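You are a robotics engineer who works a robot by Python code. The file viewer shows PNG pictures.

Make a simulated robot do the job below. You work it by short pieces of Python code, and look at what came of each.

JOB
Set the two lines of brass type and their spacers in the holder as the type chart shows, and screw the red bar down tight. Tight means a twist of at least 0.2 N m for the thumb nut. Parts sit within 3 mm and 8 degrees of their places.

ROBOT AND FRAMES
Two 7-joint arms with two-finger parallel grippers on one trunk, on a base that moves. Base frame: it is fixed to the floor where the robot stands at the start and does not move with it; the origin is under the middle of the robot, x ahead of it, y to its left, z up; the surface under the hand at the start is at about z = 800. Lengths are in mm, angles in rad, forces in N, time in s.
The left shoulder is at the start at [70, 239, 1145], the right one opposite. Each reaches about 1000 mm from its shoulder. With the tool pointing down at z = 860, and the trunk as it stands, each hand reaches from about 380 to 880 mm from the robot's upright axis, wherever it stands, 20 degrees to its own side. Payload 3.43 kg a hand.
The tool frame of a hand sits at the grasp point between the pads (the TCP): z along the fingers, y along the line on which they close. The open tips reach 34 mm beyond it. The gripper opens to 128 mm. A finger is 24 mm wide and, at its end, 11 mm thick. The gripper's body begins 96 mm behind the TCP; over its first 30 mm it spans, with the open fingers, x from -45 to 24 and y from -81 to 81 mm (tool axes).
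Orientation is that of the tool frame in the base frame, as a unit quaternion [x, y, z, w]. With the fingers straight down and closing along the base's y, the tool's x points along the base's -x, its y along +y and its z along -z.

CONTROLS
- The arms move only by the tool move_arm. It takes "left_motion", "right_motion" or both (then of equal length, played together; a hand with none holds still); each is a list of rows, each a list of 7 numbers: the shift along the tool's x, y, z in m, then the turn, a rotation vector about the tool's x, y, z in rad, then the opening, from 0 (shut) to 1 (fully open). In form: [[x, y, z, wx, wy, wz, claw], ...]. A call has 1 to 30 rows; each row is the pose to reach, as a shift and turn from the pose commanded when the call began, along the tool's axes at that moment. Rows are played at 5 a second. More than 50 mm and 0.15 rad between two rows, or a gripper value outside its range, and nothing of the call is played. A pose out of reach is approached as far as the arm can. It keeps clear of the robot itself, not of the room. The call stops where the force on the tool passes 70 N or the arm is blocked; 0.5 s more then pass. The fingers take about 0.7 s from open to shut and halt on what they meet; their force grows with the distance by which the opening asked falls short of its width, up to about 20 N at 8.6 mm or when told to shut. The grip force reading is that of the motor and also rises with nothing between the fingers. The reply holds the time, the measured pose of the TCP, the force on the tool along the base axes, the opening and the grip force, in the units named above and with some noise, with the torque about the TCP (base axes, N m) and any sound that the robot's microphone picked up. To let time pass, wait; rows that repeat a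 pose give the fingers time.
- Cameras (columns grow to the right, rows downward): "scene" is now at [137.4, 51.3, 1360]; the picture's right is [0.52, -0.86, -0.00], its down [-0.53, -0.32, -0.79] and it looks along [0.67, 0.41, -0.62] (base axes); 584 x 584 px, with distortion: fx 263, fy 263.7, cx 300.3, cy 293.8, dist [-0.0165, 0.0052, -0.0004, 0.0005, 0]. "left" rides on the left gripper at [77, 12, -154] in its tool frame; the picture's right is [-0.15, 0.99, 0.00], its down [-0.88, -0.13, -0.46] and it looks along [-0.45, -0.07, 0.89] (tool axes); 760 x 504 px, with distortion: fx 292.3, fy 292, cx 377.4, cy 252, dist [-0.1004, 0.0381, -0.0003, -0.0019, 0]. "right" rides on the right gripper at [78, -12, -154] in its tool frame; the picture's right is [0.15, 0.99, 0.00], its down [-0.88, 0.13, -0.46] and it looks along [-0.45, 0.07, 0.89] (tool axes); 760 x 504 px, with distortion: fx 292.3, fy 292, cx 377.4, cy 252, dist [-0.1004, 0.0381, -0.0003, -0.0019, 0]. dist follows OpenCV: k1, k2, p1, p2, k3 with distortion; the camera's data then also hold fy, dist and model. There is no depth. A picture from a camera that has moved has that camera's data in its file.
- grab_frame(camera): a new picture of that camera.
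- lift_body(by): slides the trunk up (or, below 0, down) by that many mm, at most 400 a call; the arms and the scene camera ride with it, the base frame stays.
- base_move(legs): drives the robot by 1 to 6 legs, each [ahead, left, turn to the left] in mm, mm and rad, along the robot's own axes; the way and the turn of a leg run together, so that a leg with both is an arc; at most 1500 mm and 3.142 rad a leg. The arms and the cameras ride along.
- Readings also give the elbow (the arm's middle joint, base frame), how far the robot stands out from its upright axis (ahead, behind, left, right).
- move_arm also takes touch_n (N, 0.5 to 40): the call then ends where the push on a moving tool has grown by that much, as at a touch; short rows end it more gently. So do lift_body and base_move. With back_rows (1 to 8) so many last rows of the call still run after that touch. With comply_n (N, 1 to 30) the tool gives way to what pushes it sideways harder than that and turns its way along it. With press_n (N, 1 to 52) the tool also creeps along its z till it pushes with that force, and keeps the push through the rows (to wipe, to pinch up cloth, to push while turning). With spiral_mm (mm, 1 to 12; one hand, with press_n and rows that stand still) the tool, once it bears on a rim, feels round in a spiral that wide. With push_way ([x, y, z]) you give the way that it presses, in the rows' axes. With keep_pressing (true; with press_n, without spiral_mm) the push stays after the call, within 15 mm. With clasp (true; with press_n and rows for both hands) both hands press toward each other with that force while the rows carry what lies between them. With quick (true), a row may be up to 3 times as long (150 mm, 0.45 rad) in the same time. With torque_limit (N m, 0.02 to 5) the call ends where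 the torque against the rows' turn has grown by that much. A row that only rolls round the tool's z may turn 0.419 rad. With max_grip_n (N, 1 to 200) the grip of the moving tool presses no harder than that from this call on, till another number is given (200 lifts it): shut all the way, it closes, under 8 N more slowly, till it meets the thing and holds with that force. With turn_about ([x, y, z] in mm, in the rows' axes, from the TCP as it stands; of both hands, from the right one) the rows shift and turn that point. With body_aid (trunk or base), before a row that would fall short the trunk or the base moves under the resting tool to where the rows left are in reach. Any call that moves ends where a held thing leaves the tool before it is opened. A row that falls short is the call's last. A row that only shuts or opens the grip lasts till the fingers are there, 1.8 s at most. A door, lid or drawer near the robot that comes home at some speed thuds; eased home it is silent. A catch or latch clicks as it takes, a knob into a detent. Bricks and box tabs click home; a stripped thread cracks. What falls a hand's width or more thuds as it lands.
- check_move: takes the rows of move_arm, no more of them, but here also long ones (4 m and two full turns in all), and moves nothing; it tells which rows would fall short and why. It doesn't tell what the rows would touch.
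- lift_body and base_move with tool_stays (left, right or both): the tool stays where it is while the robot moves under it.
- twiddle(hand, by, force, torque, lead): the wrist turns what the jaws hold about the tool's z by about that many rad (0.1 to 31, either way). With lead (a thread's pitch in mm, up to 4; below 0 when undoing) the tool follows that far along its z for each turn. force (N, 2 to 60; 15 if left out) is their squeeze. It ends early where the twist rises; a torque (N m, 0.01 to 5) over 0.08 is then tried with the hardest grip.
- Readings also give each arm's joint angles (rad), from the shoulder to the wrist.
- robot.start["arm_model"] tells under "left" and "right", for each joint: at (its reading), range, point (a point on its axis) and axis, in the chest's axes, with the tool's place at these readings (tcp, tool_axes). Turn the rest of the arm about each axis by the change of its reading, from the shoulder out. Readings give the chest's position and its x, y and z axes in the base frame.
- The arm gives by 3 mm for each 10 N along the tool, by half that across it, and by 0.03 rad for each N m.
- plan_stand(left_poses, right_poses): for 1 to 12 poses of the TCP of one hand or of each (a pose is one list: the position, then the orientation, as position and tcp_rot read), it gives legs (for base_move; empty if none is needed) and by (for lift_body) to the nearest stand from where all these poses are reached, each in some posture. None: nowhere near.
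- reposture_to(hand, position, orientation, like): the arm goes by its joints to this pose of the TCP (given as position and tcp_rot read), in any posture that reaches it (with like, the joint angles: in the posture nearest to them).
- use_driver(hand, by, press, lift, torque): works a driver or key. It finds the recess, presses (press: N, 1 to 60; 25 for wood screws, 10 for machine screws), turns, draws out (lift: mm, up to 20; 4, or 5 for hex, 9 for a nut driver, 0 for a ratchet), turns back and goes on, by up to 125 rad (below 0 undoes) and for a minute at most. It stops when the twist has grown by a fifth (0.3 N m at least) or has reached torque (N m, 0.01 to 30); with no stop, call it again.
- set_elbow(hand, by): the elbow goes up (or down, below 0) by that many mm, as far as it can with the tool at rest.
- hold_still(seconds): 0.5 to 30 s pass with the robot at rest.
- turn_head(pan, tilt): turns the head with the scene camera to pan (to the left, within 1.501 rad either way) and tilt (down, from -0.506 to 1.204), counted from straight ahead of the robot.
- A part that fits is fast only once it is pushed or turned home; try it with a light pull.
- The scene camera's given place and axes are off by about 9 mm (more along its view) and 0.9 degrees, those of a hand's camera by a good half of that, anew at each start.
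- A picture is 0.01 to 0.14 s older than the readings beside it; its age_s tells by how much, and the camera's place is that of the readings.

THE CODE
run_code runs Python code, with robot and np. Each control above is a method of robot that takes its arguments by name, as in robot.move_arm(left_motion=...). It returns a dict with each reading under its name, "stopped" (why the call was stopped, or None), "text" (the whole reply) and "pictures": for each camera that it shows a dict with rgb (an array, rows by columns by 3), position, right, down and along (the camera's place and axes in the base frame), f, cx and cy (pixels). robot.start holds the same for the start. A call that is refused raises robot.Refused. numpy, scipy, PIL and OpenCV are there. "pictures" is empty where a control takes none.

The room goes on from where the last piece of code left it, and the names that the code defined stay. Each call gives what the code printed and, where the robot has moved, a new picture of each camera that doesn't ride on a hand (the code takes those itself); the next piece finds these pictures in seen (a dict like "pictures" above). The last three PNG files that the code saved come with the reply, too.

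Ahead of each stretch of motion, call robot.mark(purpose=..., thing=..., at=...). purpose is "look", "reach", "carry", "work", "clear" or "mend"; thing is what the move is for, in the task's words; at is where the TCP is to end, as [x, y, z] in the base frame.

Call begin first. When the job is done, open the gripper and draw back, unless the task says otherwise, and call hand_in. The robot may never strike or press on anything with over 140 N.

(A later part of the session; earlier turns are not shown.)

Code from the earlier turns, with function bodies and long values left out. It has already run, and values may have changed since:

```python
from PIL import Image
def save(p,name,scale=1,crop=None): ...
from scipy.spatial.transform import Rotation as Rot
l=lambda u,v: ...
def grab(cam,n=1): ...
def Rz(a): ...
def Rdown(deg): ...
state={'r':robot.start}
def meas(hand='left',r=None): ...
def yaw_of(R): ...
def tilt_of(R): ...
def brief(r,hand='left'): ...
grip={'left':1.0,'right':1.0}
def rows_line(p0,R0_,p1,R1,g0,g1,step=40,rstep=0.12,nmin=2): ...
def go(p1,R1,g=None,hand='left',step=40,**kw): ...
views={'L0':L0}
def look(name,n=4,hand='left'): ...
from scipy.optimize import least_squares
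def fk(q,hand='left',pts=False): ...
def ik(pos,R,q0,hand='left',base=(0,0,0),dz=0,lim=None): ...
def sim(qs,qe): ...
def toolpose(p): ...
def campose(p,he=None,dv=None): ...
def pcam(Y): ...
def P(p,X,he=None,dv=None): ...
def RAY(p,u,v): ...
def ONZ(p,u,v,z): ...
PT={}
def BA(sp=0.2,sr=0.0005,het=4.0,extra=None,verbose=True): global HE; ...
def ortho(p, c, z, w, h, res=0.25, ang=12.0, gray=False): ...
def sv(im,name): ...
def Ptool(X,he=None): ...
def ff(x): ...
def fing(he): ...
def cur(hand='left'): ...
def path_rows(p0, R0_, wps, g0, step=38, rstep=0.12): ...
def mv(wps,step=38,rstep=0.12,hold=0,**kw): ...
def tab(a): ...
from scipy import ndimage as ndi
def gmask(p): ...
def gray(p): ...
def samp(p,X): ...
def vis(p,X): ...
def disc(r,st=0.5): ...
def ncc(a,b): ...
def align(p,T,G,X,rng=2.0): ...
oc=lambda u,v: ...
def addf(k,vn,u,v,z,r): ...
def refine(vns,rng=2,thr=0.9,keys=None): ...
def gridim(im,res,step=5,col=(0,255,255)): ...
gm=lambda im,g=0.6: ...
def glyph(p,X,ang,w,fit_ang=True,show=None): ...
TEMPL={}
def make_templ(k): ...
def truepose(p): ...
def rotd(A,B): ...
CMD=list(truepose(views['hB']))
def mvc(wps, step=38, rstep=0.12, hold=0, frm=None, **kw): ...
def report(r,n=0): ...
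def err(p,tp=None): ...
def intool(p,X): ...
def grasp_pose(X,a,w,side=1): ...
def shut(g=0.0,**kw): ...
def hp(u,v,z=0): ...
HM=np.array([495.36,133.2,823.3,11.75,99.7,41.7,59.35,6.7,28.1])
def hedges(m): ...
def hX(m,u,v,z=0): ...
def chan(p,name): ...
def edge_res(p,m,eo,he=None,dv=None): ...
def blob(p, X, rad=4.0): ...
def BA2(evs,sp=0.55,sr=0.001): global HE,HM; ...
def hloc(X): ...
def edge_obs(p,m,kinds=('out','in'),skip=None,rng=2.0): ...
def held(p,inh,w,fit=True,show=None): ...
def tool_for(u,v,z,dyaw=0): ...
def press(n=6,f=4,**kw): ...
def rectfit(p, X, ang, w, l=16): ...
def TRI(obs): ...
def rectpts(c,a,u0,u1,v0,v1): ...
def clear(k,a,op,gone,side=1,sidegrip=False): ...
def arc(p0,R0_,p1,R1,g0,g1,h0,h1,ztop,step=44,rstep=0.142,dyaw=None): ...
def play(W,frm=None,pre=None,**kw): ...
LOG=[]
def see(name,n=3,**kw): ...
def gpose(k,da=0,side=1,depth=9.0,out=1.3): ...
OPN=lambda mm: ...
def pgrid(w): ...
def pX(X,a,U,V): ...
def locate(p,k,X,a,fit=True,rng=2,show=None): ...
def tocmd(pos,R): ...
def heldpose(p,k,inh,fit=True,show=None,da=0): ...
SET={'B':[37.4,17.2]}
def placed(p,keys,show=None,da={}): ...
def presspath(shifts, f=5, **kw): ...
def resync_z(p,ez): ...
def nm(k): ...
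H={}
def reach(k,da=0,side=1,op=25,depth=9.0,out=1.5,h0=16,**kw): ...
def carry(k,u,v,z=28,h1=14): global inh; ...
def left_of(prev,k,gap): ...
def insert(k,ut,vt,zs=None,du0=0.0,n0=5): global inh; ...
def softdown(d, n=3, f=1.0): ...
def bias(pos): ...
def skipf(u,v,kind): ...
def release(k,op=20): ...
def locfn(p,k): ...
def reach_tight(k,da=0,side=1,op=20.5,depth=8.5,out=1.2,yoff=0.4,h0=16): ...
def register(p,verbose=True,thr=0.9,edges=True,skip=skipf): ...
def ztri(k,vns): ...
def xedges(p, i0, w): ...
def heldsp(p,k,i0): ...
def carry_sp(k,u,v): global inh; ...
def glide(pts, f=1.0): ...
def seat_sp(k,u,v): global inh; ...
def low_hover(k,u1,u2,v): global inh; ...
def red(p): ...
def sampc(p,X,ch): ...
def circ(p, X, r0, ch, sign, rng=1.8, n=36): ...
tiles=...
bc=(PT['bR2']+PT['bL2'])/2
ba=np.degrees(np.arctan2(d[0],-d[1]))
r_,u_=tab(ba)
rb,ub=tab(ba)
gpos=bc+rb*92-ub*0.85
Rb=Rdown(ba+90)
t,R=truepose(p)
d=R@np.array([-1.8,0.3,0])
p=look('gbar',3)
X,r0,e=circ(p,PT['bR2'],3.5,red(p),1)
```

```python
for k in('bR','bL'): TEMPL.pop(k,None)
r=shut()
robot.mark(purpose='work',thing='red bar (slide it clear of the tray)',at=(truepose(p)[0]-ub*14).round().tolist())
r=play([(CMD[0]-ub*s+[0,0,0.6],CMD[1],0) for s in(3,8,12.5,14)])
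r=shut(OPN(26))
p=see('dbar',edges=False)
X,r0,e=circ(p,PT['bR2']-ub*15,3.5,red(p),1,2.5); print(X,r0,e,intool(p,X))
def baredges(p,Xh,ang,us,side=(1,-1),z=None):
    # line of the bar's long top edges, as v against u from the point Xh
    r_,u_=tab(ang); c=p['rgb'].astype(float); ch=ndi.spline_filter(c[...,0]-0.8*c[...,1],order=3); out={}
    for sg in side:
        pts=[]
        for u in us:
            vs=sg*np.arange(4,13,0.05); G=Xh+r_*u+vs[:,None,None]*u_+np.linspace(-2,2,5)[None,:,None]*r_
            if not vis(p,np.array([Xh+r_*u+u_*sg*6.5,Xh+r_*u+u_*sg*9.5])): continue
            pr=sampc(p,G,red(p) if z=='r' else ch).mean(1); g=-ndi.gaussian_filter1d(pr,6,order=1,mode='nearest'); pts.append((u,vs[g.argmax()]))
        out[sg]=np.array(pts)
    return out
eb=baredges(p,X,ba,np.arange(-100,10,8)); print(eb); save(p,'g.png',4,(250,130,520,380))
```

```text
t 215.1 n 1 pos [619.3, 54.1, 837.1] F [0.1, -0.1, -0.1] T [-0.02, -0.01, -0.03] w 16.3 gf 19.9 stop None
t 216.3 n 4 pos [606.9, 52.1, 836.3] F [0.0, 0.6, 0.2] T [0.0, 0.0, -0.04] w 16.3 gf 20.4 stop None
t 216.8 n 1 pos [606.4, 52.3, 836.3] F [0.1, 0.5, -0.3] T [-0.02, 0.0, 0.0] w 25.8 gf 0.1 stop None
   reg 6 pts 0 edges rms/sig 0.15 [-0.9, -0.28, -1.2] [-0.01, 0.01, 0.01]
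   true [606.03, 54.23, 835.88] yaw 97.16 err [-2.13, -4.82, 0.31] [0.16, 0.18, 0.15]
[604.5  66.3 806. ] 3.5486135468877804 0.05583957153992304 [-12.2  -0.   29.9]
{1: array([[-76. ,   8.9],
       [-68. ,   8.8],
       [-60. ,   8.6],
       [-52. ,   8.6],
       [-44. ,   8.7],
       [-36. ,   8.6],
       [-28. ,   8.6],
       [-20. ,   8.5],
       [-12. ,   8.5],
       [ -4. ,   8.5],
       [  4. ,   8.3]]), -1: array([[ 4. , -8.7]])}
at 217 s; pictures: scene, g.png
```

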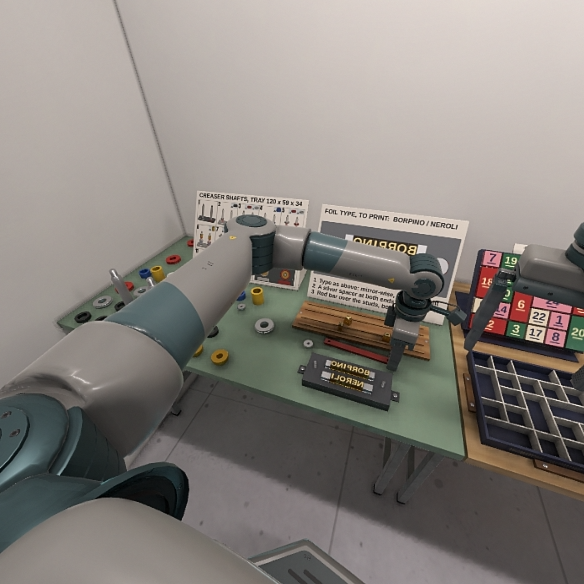

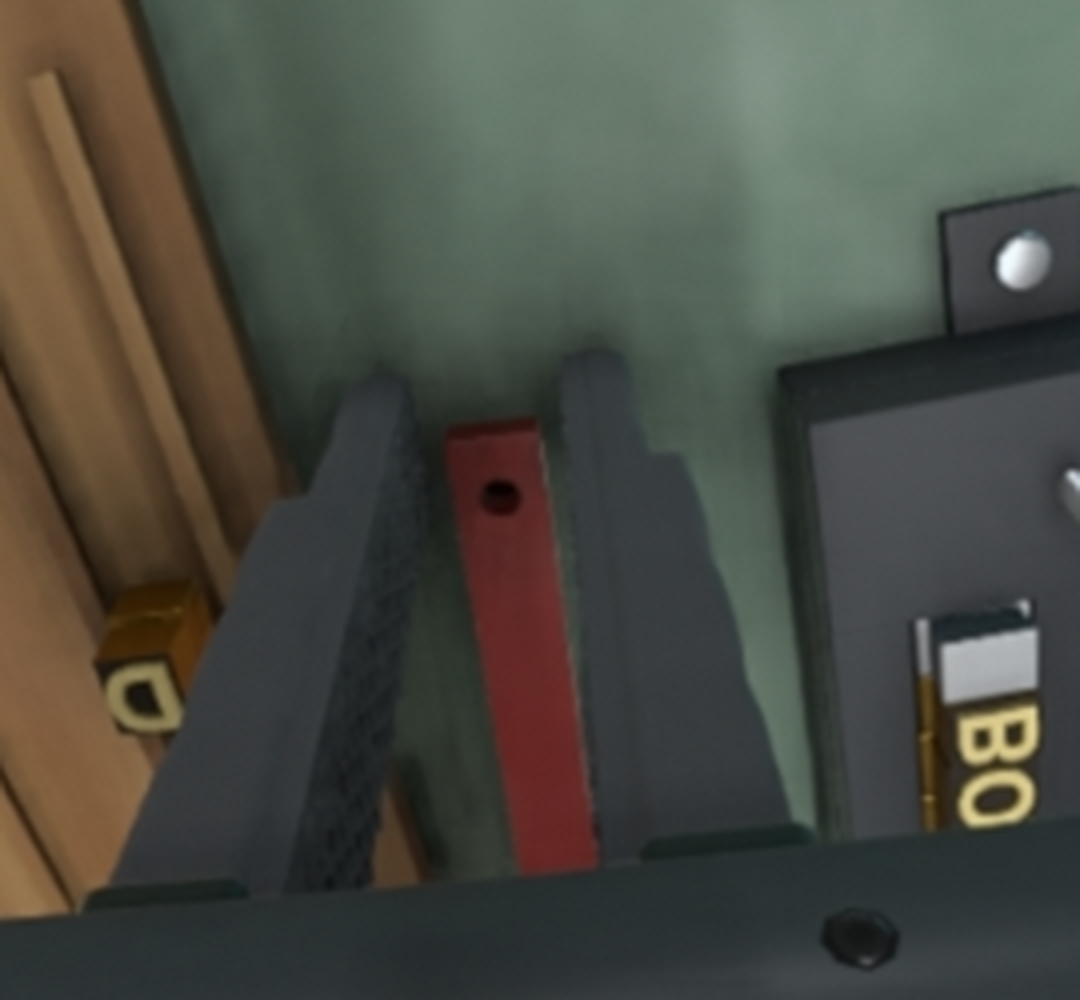

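```python
ba=6.8; rb,ub=tab(ba); holeR=X.copy(); bcen=holeR-rb*80.1; Rb=Rdown(ba+90)
gpos=bcen+ub*0.4; gpos[2]=835.7
robot.mark(purpose='reach',thing='red bar',at=gpos.round().tolist())
c1,Rc1=tocmd(gpos,Rb); c1[2]=CMD[0][2]-0.2; c0=CMD[0].copy()
r=play([(c0+(c1-c0)*s+[0,0,h],Rc1,grip['left']) for s,h in((0.15,1.2),(0.45,2),(0.75,2),(0.95,0.8),(1,0))])
p=see('gbar2',edges=False)
X,r0,e=circ(p,holeR,3.5,red(p),1,2); print(X-holeR,r0,e,intool(p,X)); save(p,'g.png',4,(250,50,520,380))
```

```text
t 218.3 n 5 pos [595.1, 144.8, 837.3] F [0.5, 0.3, 0.1] T [0.0, 0.02, 0.05] w 25.8 gf 0.0 stop None
   reg 6 pts 0 edges rms/sig 0.43 [0.84, -0.48, -1.19] [0.02, -0.04, -0.04]
   true [595.86, 145.41, 836.28] yaw 96.69 err [-1.86, -4.81, 0.91] [0.03, 0.16, 0.02]
[ 0.1 -0.5  0. ] 3.8145421020107633 0.03264993454425464 [80.   0.6 30.5]
at 218 s; pictures: scene, g.png
```

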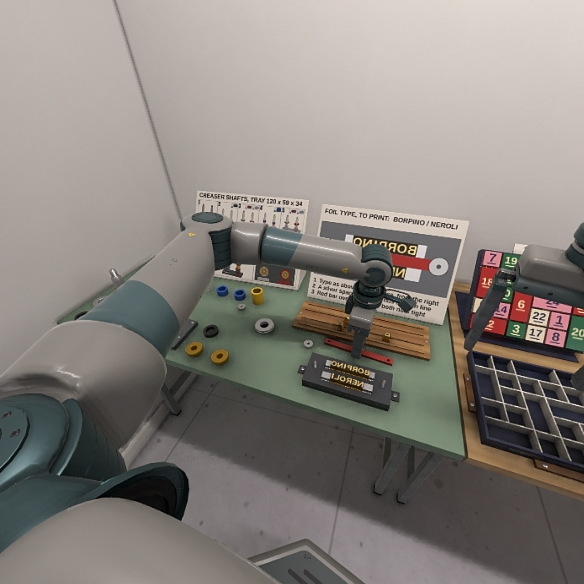

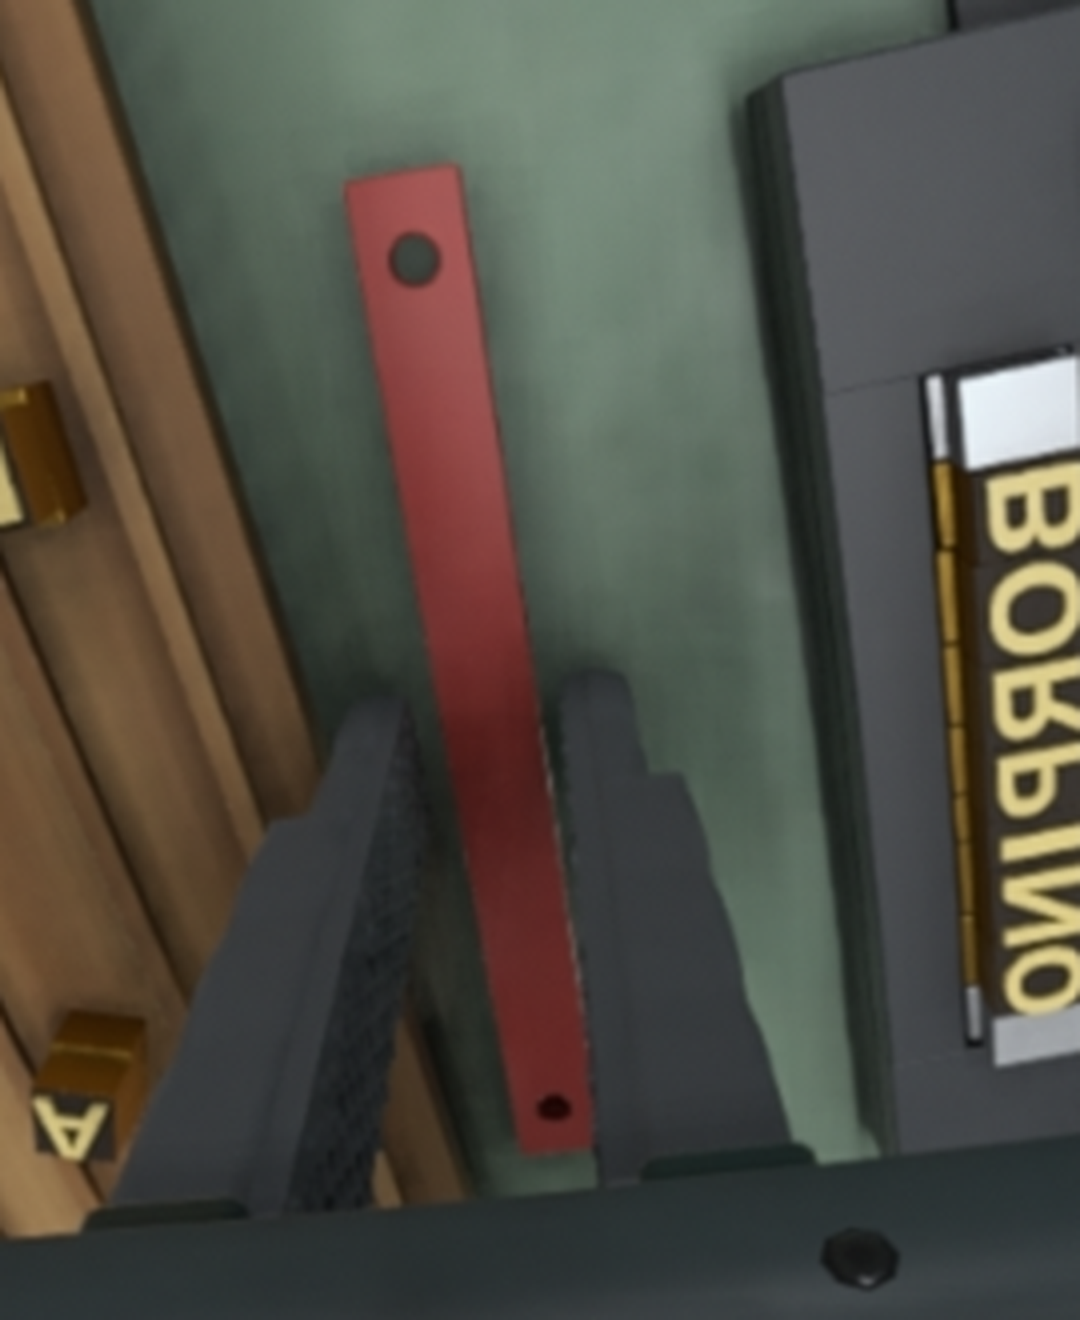

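```python
r=shut(); p=look('cbar',4); register(p,edges=False); err(p); t,R=truepose(p)
XR,r0,e=circ(p,X,3.7,red(p),1,2); XL,r1,e1_=circ(p,XR-R[:,0]*160.2*[1,1,0],3.5,red(p),1,2)
hR,hL=intool(p,XR),intool(p,XL); print(np.round(hR,2).tolist(),np.round(hL,2).tolist(),r0,r1,e,e1_)
eb=baredges(p,XR,yaw_of(R)-90,np.arange(-160,10,10)); print({k:np.round(v,2).tolist() for k,v in eb.items()})
inh=np.array([hR[0]-80.15,(hR[1]+hL[1])/2,(hR[2]+hL[2])/2]); byaw=np.degrees(np.arctan2(hR[1]-hL[1],160.2)); print(inh,byaw)
t1=tool_for(0,0,33.5,byaw)
robot.mark(purpose='carry',thing='red bar',at=(t1[0]+[0,0,-17]).round().tolist())
r=play(arc(*CMD,*tocmd(*t1),0,0,40,5,900))
p=see('pbar',4); save(p,'g.png',4,(250,50,520,380))
```

```text
t 218.8 n 1 pos [596.4, 144.5, 837.1] F [-0.3, 0.0, 0.0] T [-0.02, 0.0, -0.04] w 16.0 gf 19.7 stop None
   reg 6 pts 0 edges rms/sig 0.55 [-0.46, -0.62, -0.63] [0.01, -0.03, 0.03]
   true [596.08, 146.34, 836.16] yaw 96.67 err [-1.63, -3.88, 0.8] [0.31, -0.17, 0.0]
[80.53, 0.12, 30.02] [-79.72, 2.6, 30.27] 3.806014547193011 5.326094137258927 0.03006641573368841 0.5747526873224077
{1: [[-150.0, 7.95], [-140.0, 8.05], [-130.0, 8.1], [-120.0, 8.1], [-110.0, 8.1], [-60.0, 8.2], [-50.0, 8.3], [-40.0, 8.2], [-30.0, 8.3], [-20.0, 8.3], [-10.0, 8.35], [0.0, 8.4]], -1: [[-60.0, -8.55], [-50.0, -8.5], [-40.0, -8.5], [-30.0, -8.35], [-20.0, -8.35], [-10.0, -8.35], [0.0, -8.25]]}
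[ 0.4  1.4 30.1] -0.8890016302164679
t 220.8 n 8 pos [497.9, 134.6, 887.2] F [0.4, -0.8, -0.7] T [0.01, 0.0, -0.03] w 16.0 gf 20.3 stop None
   reg 11 pts 61 edges rms/sig 0.52 [-0.61, -0.85, -1.59] [0.04, -0.03, 0.03]
   true [496.78, 134.64, 886.78] yaw 100.79 err [-1.42, -4.08, 1.16] [0.25, 0.39, 0.15]
at 221 s; pictures: scene, g.png
```

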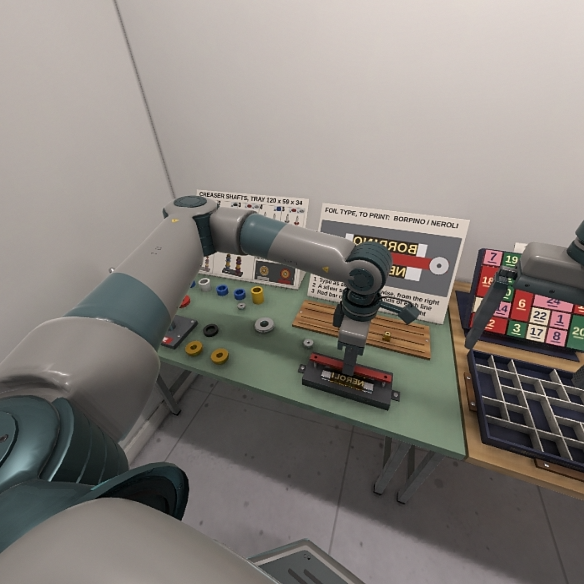

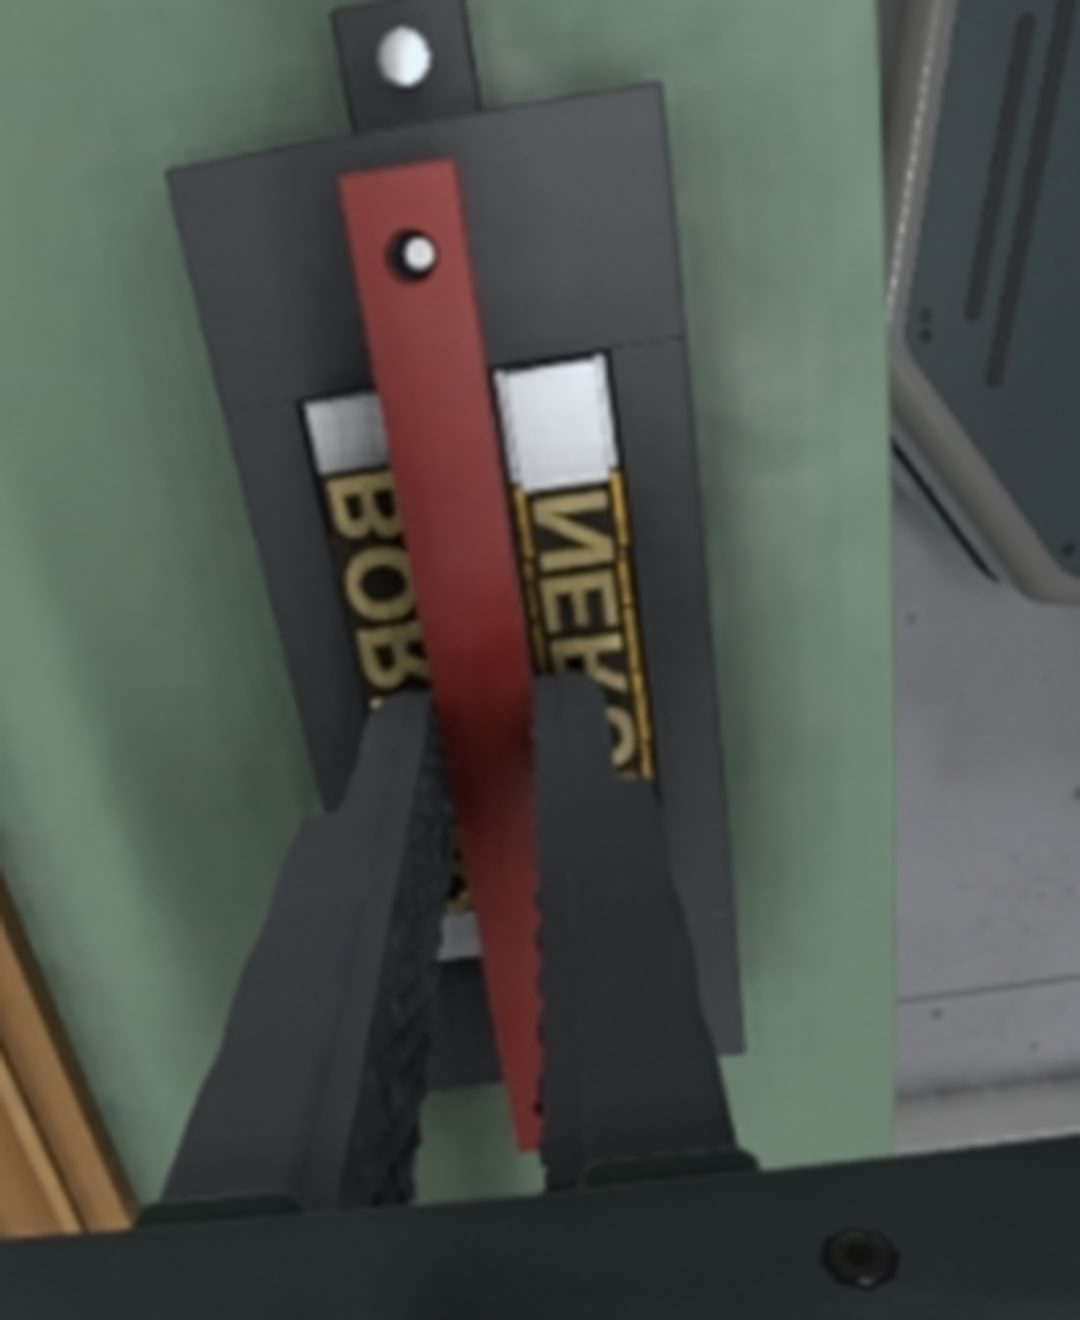

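```python
def barpose(p,hRin,hLz=30.27):
    t,R=truepose(p); XR,r0,e=circ(p,t+R@hRin,3.7,red(p),1,1.5); XR_=XR
    # edges of the top face, in tool axes
    c=p['rgb'].astype(float); ch=ndi.spline_filter(c[...,0]-0.9*c[...,1],order=3); hr=R.T@(XR-t); pts={1:[],-1:[]}
    for x in np.arange(-88,90,4):
        z=hr[2]+(hLz-hr[2])*(hr[0]-x)/160
        for sg in(1,-1):
            ys=0.3+sg*np.arange(5,12,0.05); G=t+np.stack(np.broadcast_arrays(x+np.linspace(-1.5,1.5,5)[None,:],ys[:,None],z),-1)@R.T
            if not vis(p,G[[20,90],2]): continue
            g=-ndi.gaussian_filter1d(sampc(p,G,ch).mean(1),6,order=1,mode='nearest'); pts[sg].append((x,ys[g.argmax()]))
    a=np.array(pts[-1]); f=least_squares(lambda q:q[0]+q[1]*a[:,0]-a[:,1],[-8,0],loss='soft_l1',f_scale=0.1).x
    b=np.array(pts[1]); f2=np.polyfit(b[:,0],b[:,1],1)
    hl=np.array([hr[0]-160.2,hr[1]-160.2*f[1],hLz])
    print('   far edge',np.round(f[0],2),'slope deg %.2f'%np.degrees(f[1]),len(a),'near edge %.2f slope %.2f'%(f2[1],np.degrees(f2[0])),'hole R',np.round(hr,2).tolist(),'r %.2f'%r0)
    A,B=hloc(t+R@hr),hloc(t+R@hl); print('   holes in holder axes R',np.round(A,2).tolist(),'L',np.round(B,2).tolist()); return hr,hl,A,B
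barpose(views['cbar'],hR); hr,hl,A,B=barpose(p,hR)
print('stud seen',np.round(hloc(blob(p,PT['stR'],3.2)),2).tolist(),'studs',np.round(hloc(PT['stR']),2).tolist(),np.round(hloc(PT['stL']),2).tolist())
tiles=[]
for q in(views['cbar'],p):
    t,R=truepose(q); Xc=t+R@np.array([-85,0,30.27]); tiles.append(gridim(gm(ortho(q,Xc,Xc[2],36,30,0.06,yaw_of(R)-90)),0.06))
t,R=truepose(p); Xc=t+R@hr; tiles.append(gridim(gm(ortho(p,Xc,Xc[2],36,30,0.06,yaw_of(R)-90)),0.06))
sv(np.hstack(tiles),'t.png')
```

```text
far edge -8.07 slope deg -0.13 30 near edge 8.82 slope -0.26 hole R [80.53, 0.12, 30.02] r 3.81
   holes in holder axes R [88.31, 94.77, -16.9] L [-71.32, 108.31, -16.89]
   far edge -8.02 slope deg -0.18 30 near edge 8.80 slope -0.13 hole R [80.61, 0.4, 30.02] r 3.74
   holes in holder axes R [80.06, 0.36, 33.68] L [-80.13, 2.26, 33.78]
stud seen [80.13, 0.06, 22.88] studs [80.18, 0.03, 22.88] [-80.23, 0.04, 23.2]
at 221 s; pictures: t.png
```

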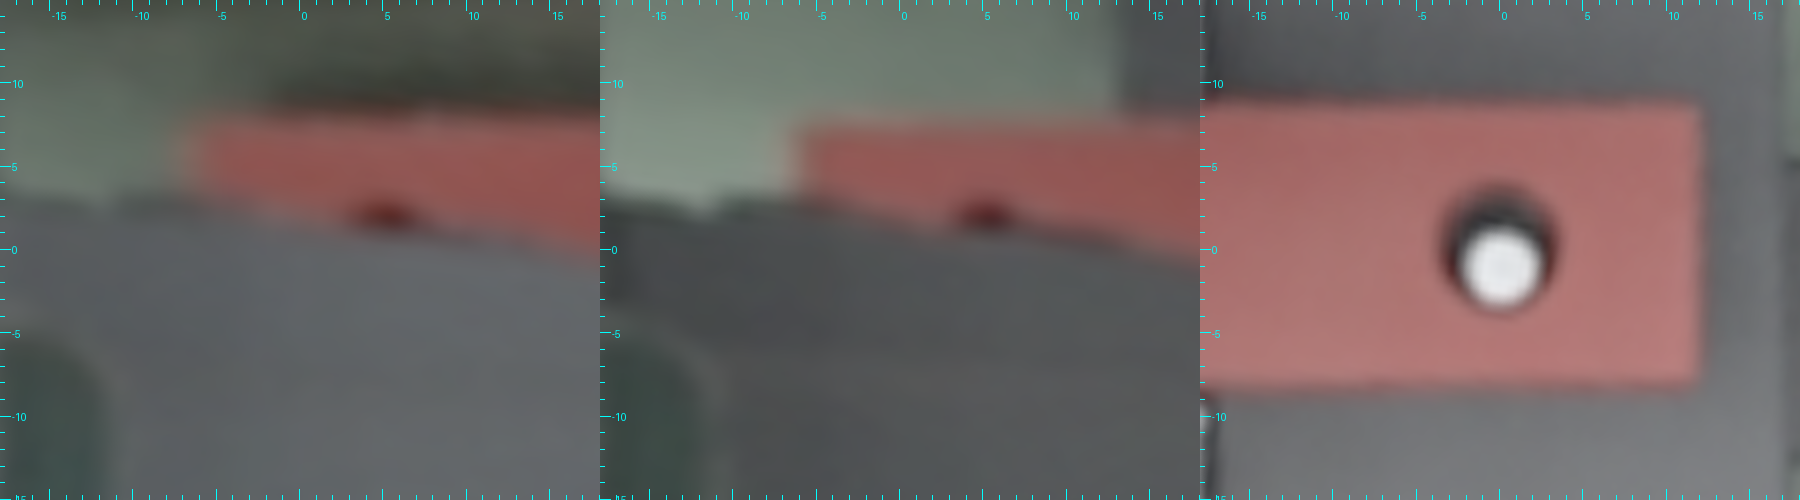

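```python
def glide2(pts,f=1.0):
    r_,u_=tab(HM[3]); rows=[]
    for a,b,c,y in pts:
        d=r_*a+u_*b+[0,0,c]; Rn=Rz(np.radians(y))@CMD[1]
        rows.append([*map(float,CMD[1].T@d/1000),*map(float,Rot.from_matrix(CMD[1].T@Rn).as_rotvec()),grip['left']])
    r=robot.move_arm(left_motion=rows,press_n=f); state['r']=r; report(r,len(rows)); CMD[0]=CMD[0]+d; CMD[1]=Rn; return r
H['ez']=LOG[-1][3][2]
r=glide2([(0,-1.5,-0.4,0.66),(0,-1.5,-1.0,0.66)])
p=look('lbar',4); register(p); CMD[0][2]=truepose(p)[0][2]-H['ez']; err(p); hr,hl,A,B=barpose(p,hR)
t,R=truepose(p); Xc=t+R@hr; sv(gridim(gm(ortho(p,Xc,Xc[2],36,30,0.04,yaw_of(R)-90)),0.04),'t.png')
```

```text
t 221.6 n 2 pos [494.6, 132.5, 885.7] F [-0.1, -0.4, -0.2] T [-0.01, -0.04, -0.02] w 16.0 gf 19.7 stop None
   reg 12 pts 58 edges rms/sig 0.46 [-0.11, -0.88, -0.49] [-0.01, 0.04, 0.0]
   true [494.83, 134.23, 885.25] yaw 101.31 err [-1.9, -4.19, 1.16] [0.24, 0.39, 0.02]
   far edge -8.01 slope deg -0.16 30 near edge 8.79 slope -0.21 hole R [80.59, 0.2, 30.02] r 3.55
   holes in holder axes R [80.06, -0.7, 32.14] L [-80.14, -0.22, 32.23]
at 222 s; pictures: scene, t.png
```

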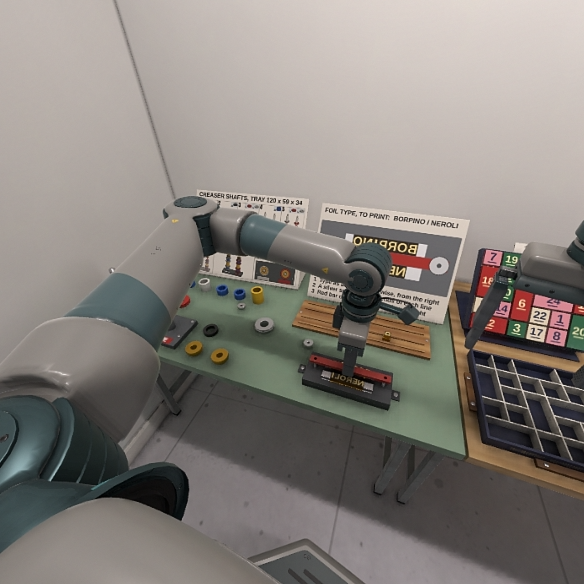

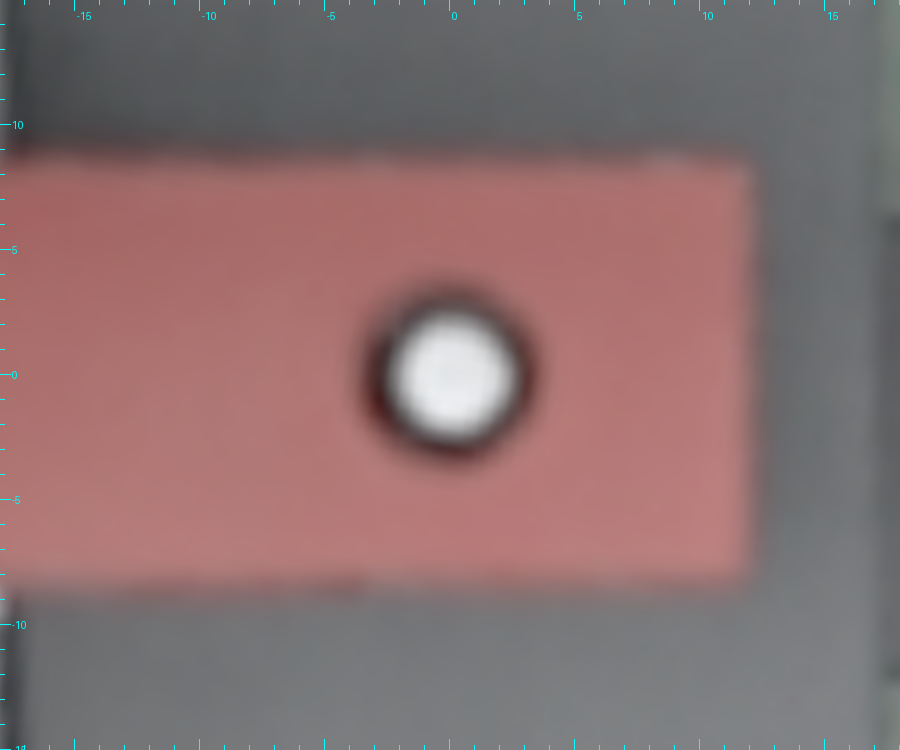

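```python
r=glide2([(0,0.45,z,0.17) for z in(-0.2,-1.7,-3.2,-5,-7.5,-9.8,-11.0)])
p=look('qbar',4); register(p); CMD[0][2]=truepose(p)[0][2]-H['ez']; err(p); hr,hl,A,B=barpose(p,hR); save(p,'g.png',4,(250,50,520,380))
```

```text
t 223.4 n 7 pos [495.0, 133.0, 871.2] F [0.2, -0.2, -0.3] T [-0.03, 0.01, 0.0] w 16.0 gf 20.4 stop None
   reg 10 pts 57 edges rms/sig 0.46 [-0.17, -1.25, 0.52] [-0.01, 0.07, 0.01]
   true [495.15, 134.31, 870.93] yaw 101.29 err [-2.02, -4.2, 1.16] [0.23, 0.41, -0.18]
   far edge -8.08 slope deg -0.13 30 near edge 8.79 slope -0.18 hole R [80.54, -0.05, 30.02] r 4.00
   holes in holder axes R [80.01, -0.16, 17.84] L [-80.19, 0.47, 17.9]
at 223 s; pictures: scene, g.png
```

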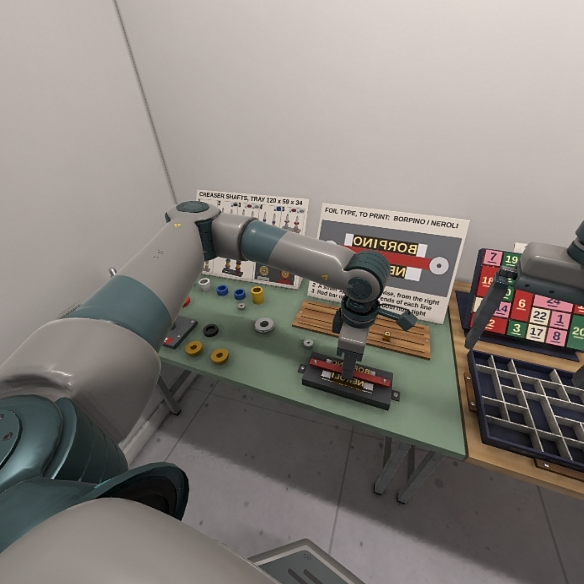

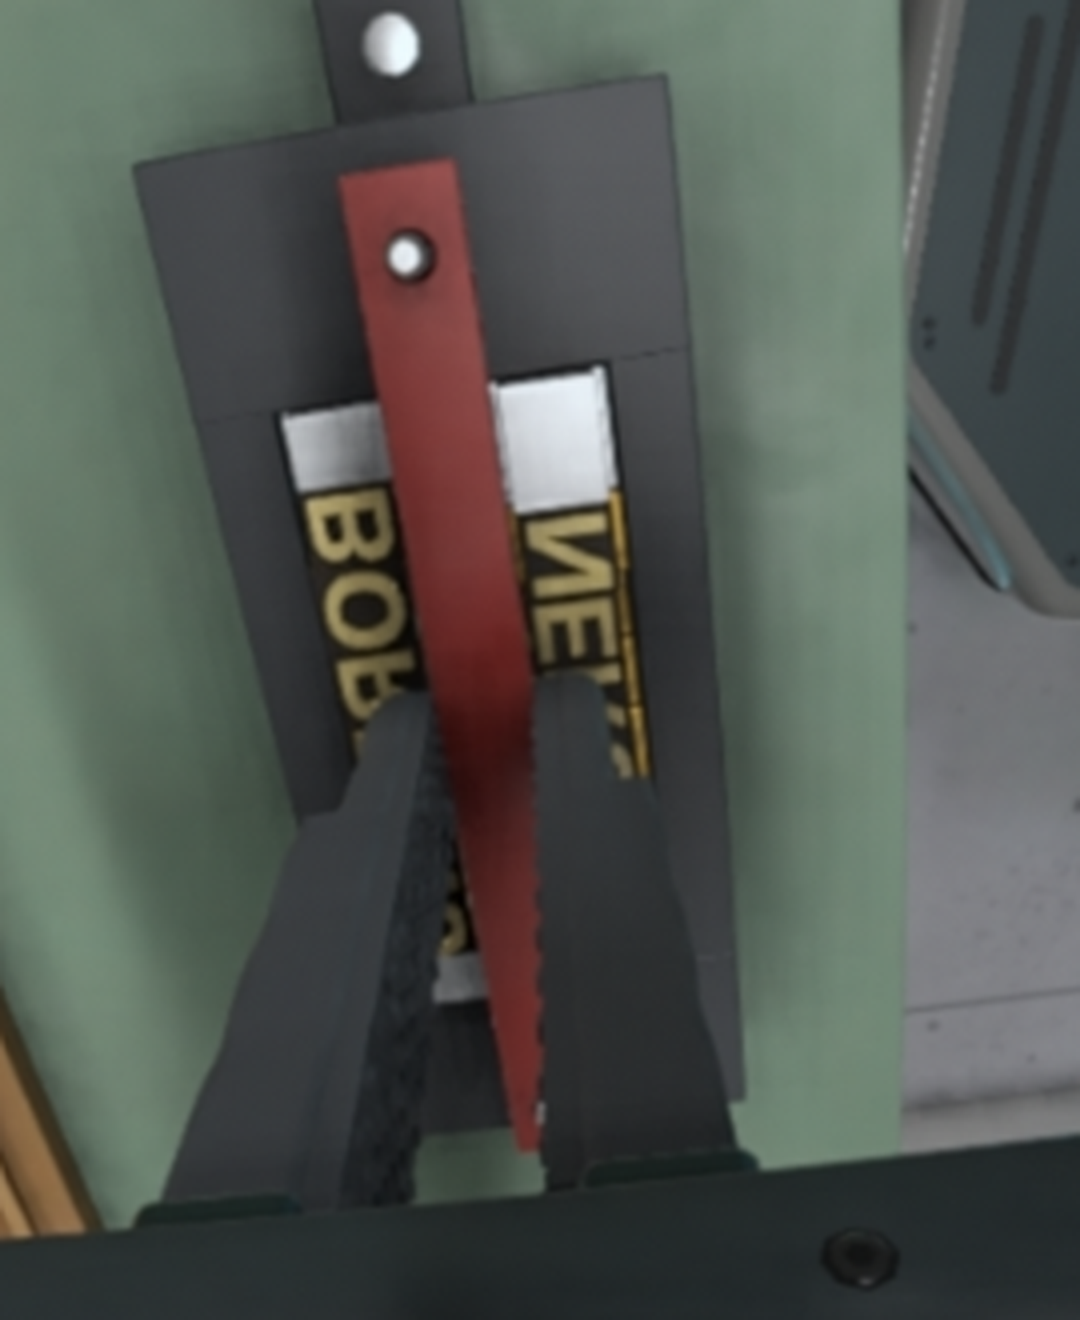

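```python
robot.mark(purpose='clear',thing='red bar',at=(truepose(p)[0]+[0,0,15]).round().tolist())
r=shut(OPN(26))
p=look('rbar',4); register(p); err(p); save(p,'g.png',4,(250,50,520,380))
for z in(6.5,7.5):
    sv(gridim(gm(ortho(p,HM[:3],HM[2]+z,210,70,0.115,HM[3])),0.115,10),'t.png')
```

```text
t 223.9 n 1 pos [494.9, 132.6, 871.3] F [0.3, -0.8, 0.4] T [0.03, 0.0, 0.01] w 26.1 gf 0.2 stop None
   reg 10 pts 53 edges rms/sig 0.50 [-1.64, -0.33, -0.06] [-0.01, 0.09, 0.06]
   true [495.03, 133.89, 871.03] yaw 101.79 err [-2.14, -4.62, 1.26] [0.45, 0.03, 0.33]
at 224 s; pictures: scene, g.png, t.png
```

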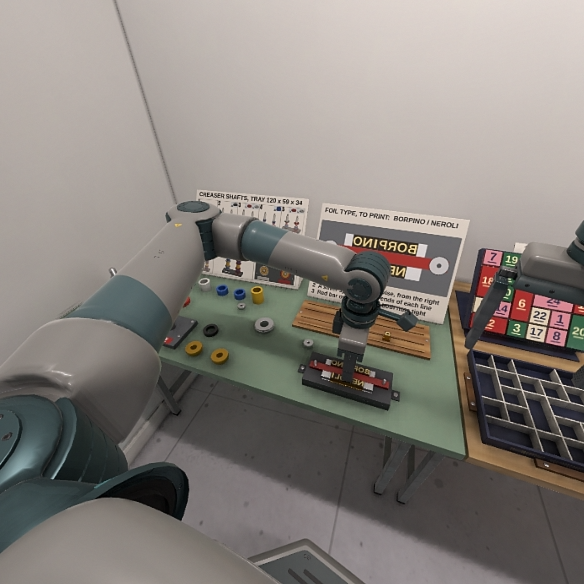

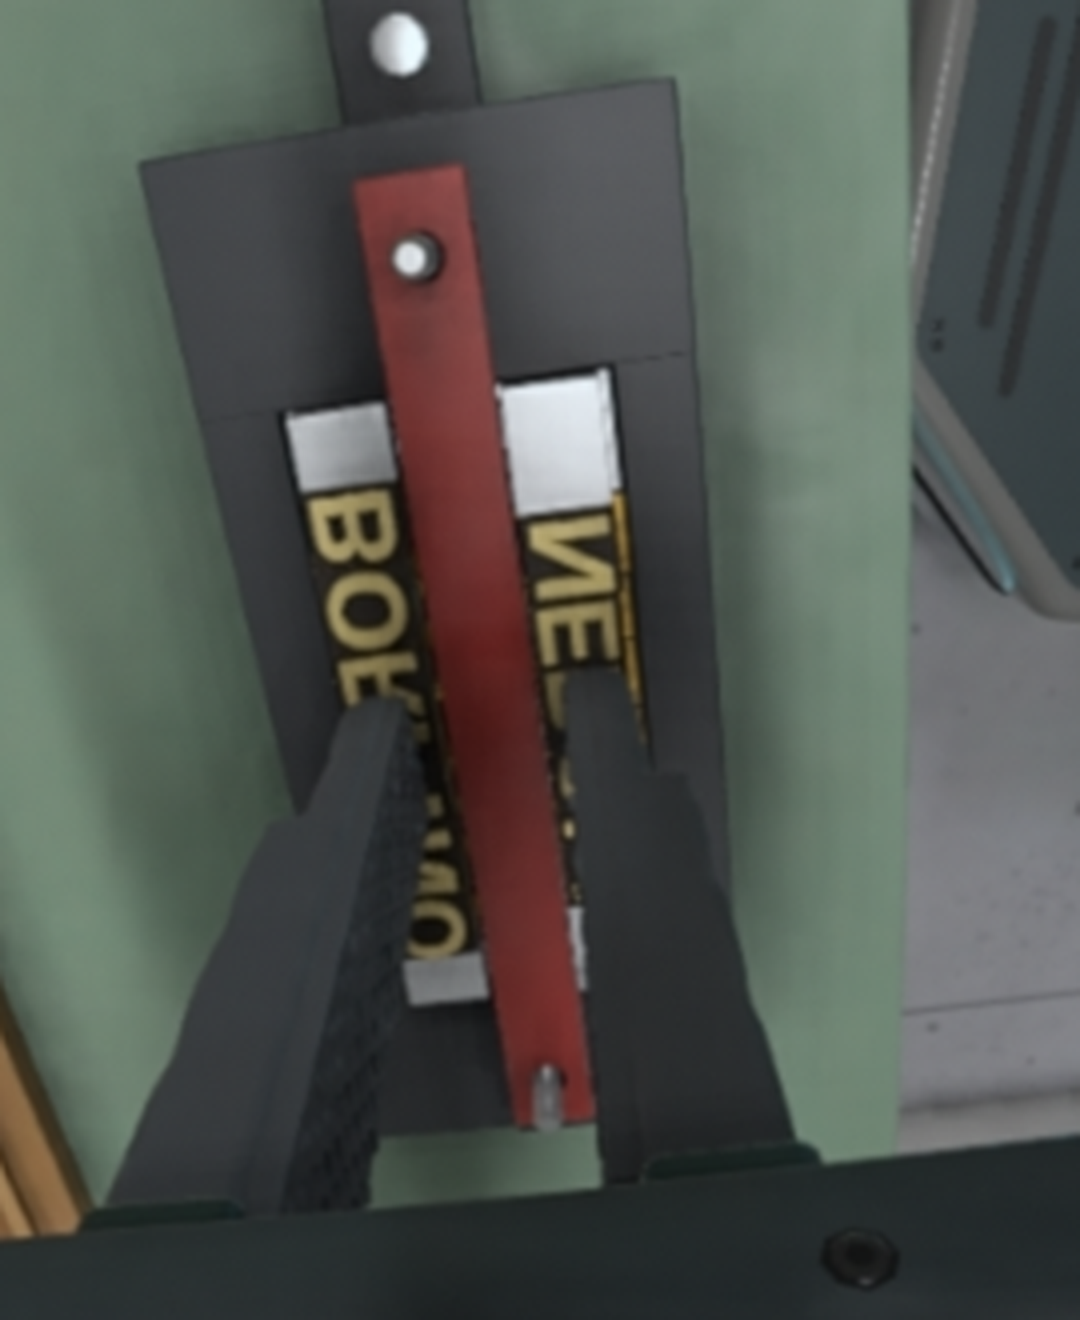

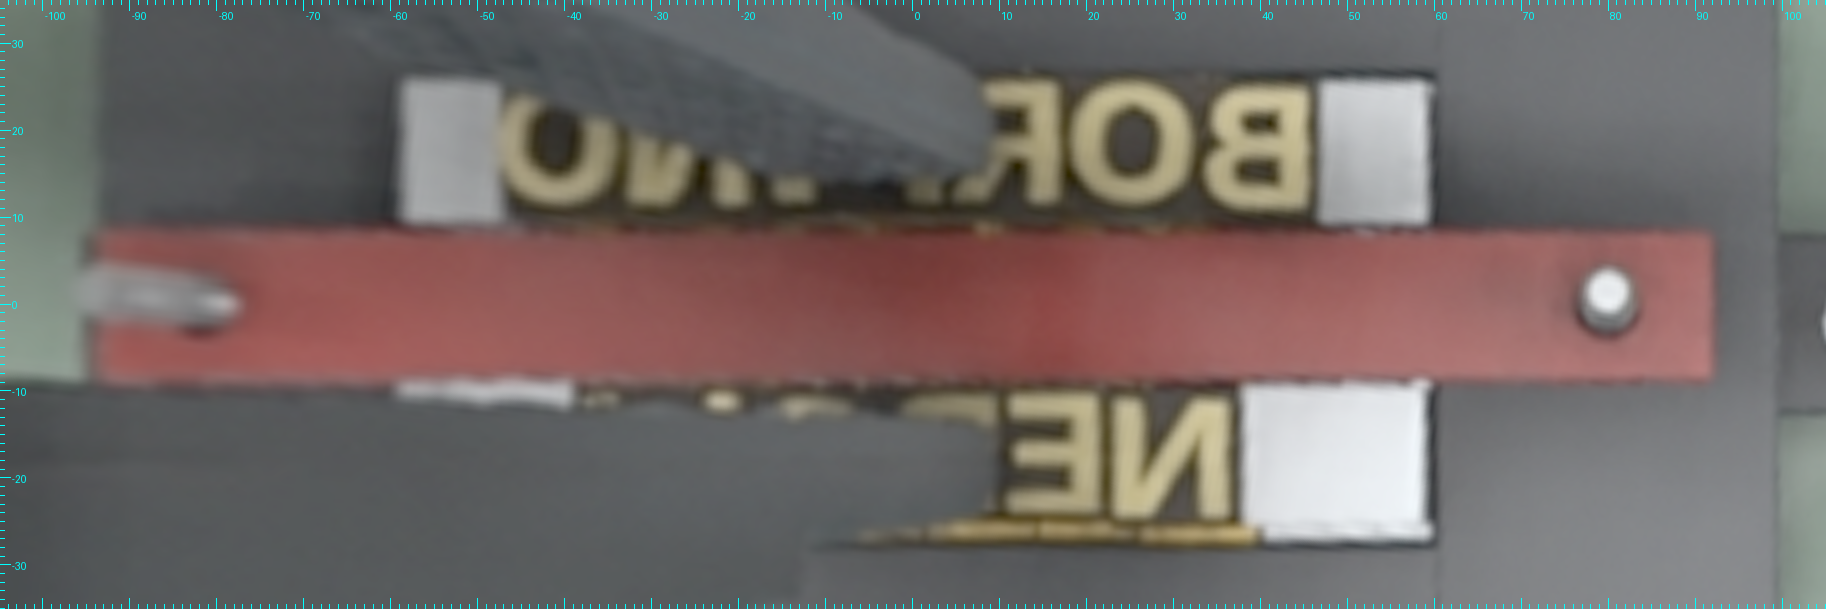

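```python
A_=[];b_=[]
for v,q in views.items():
    if 'dv' in q and np.any(q['dv']) and v not in('pN2b',):
        t,R=toolpose(q); w=1.0 if abs(yaw_of(R)-102)>15 else 0.4
        for j in(0,1): A_.append(w*np.r_[np.eye(2)[j],-R[j,0],-R[j,1]]); b_.append(w*q['dv'][j])
print('wrist axis in my tool frame',np.round(np.linalg.lstsq(np.array(A_),np.array(b_),rcond=None)[0],2).tolist())
AX=np.array([0.1,0.45])
def skipf(u,v,kind): return kind=='in' or (abs(u)>95 and abs(v)<30)
_reg2=register
def register(p,**kw): kw.setdefault('skip',skipf); return _reg2(p,**kw)
def nutfit(p,X):
    X1,r0,e=circ(p,X,3.5,red(p),1,1.8); X1,r0,e=circ(p,X1,r0,red(p),1,1.0); return X1,r0,e
def reach_nut(k,yaw,h0,ztop,depth=7.0,op=36,extra=None):
    X0=PT[k+'t']; R1=Rdown(yaw); gp=X0-R1@np.r_[AX,34-depth]; TEMPL.pop(k,None)
    robot.mark(purpose='reach',thing='thumb nut',at=gp.round().tolist())
    W=arc(*CMD,*tocmd(gp+[0,0,depth+5],R1),grip['left'],OPN(op),h0,14,ztop)
    r=play(W,**(extra(len(W)) if extra else {}))
    p=see('h'+k); X,r0,e=nutfit(p,X0); i=intool(p,X); print('   hover',np.round(i,2).tolist(),np.round(X-X0,2).tolist(),r0,e); save(p,'g.png',6,(290,130,470,300))
    want=np.r_[AX,34-depth]; t,R=truepose(p); assert e<0.3 and np.abs((i-want)[:2]).max()<4.5
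    d=R@(i-want); d[2]+=1.6; r=softdown(d); z0=t[2]
    p=look('g'+k,3); register(p); CMD[0][2]+=(truepose(p)[0][2]-z0)-d[2]; err(p); X,r0,e=nutfit(p,X); H['inh']=intool(p,X); print('   nut in tool',np.round(H['inh'],2).tolist(),r0,e); save(p,'g.png',6,(290,130,470,300))
reach_nut('n1',101.65,16,895)
```

```text
wrist axis in my tool frame [0.25, -0.2, -0.17, -0.63]
t 226.1 n 8 pos [546.5, 269.1, 849.5] F [-0.2, 0.3, -1.2] T [-0.02, 0.03, 0.02] w 34.9 gf 0.0 stop None
   reg 8 pts 20 edges rms/sig 0.33 [-0.21, -1.04, 0.6] [-0.05, -0.03, 0.05]
   true [546.06, 270.3, 849.36] yaw 101.69 err [-2.11, -3.04, 0.62] [0.31, 0.09, 0.16]
   hover [1.32, 0.45, 38.56] [0.03, -0.08, 0.0] 3.692763584097661 0.29729654357378027
t 227.1 n 3 pos [546.0, 267.6, 839.9] F [0.1, -0.5, -0.2] T [0.02, 0.0, -0.04] w 34.9 gf 0.0 stop None
   reg 7 pts 19 edges rms/sig 0.28 [-0.37, -0.54, 0.33] [-0.06, 0.02, -0.03]
   true [545.78, 269.09, 838.88] yaw 101.74 err [-2.67, -3.08, 0.62] [0.3, 0.07, 0.22]
   nut in tool [0.23, -0.32, 28.08] 3.768552750957233 0.28789072266598853
at 227 s; pictures: scene, g.png
```

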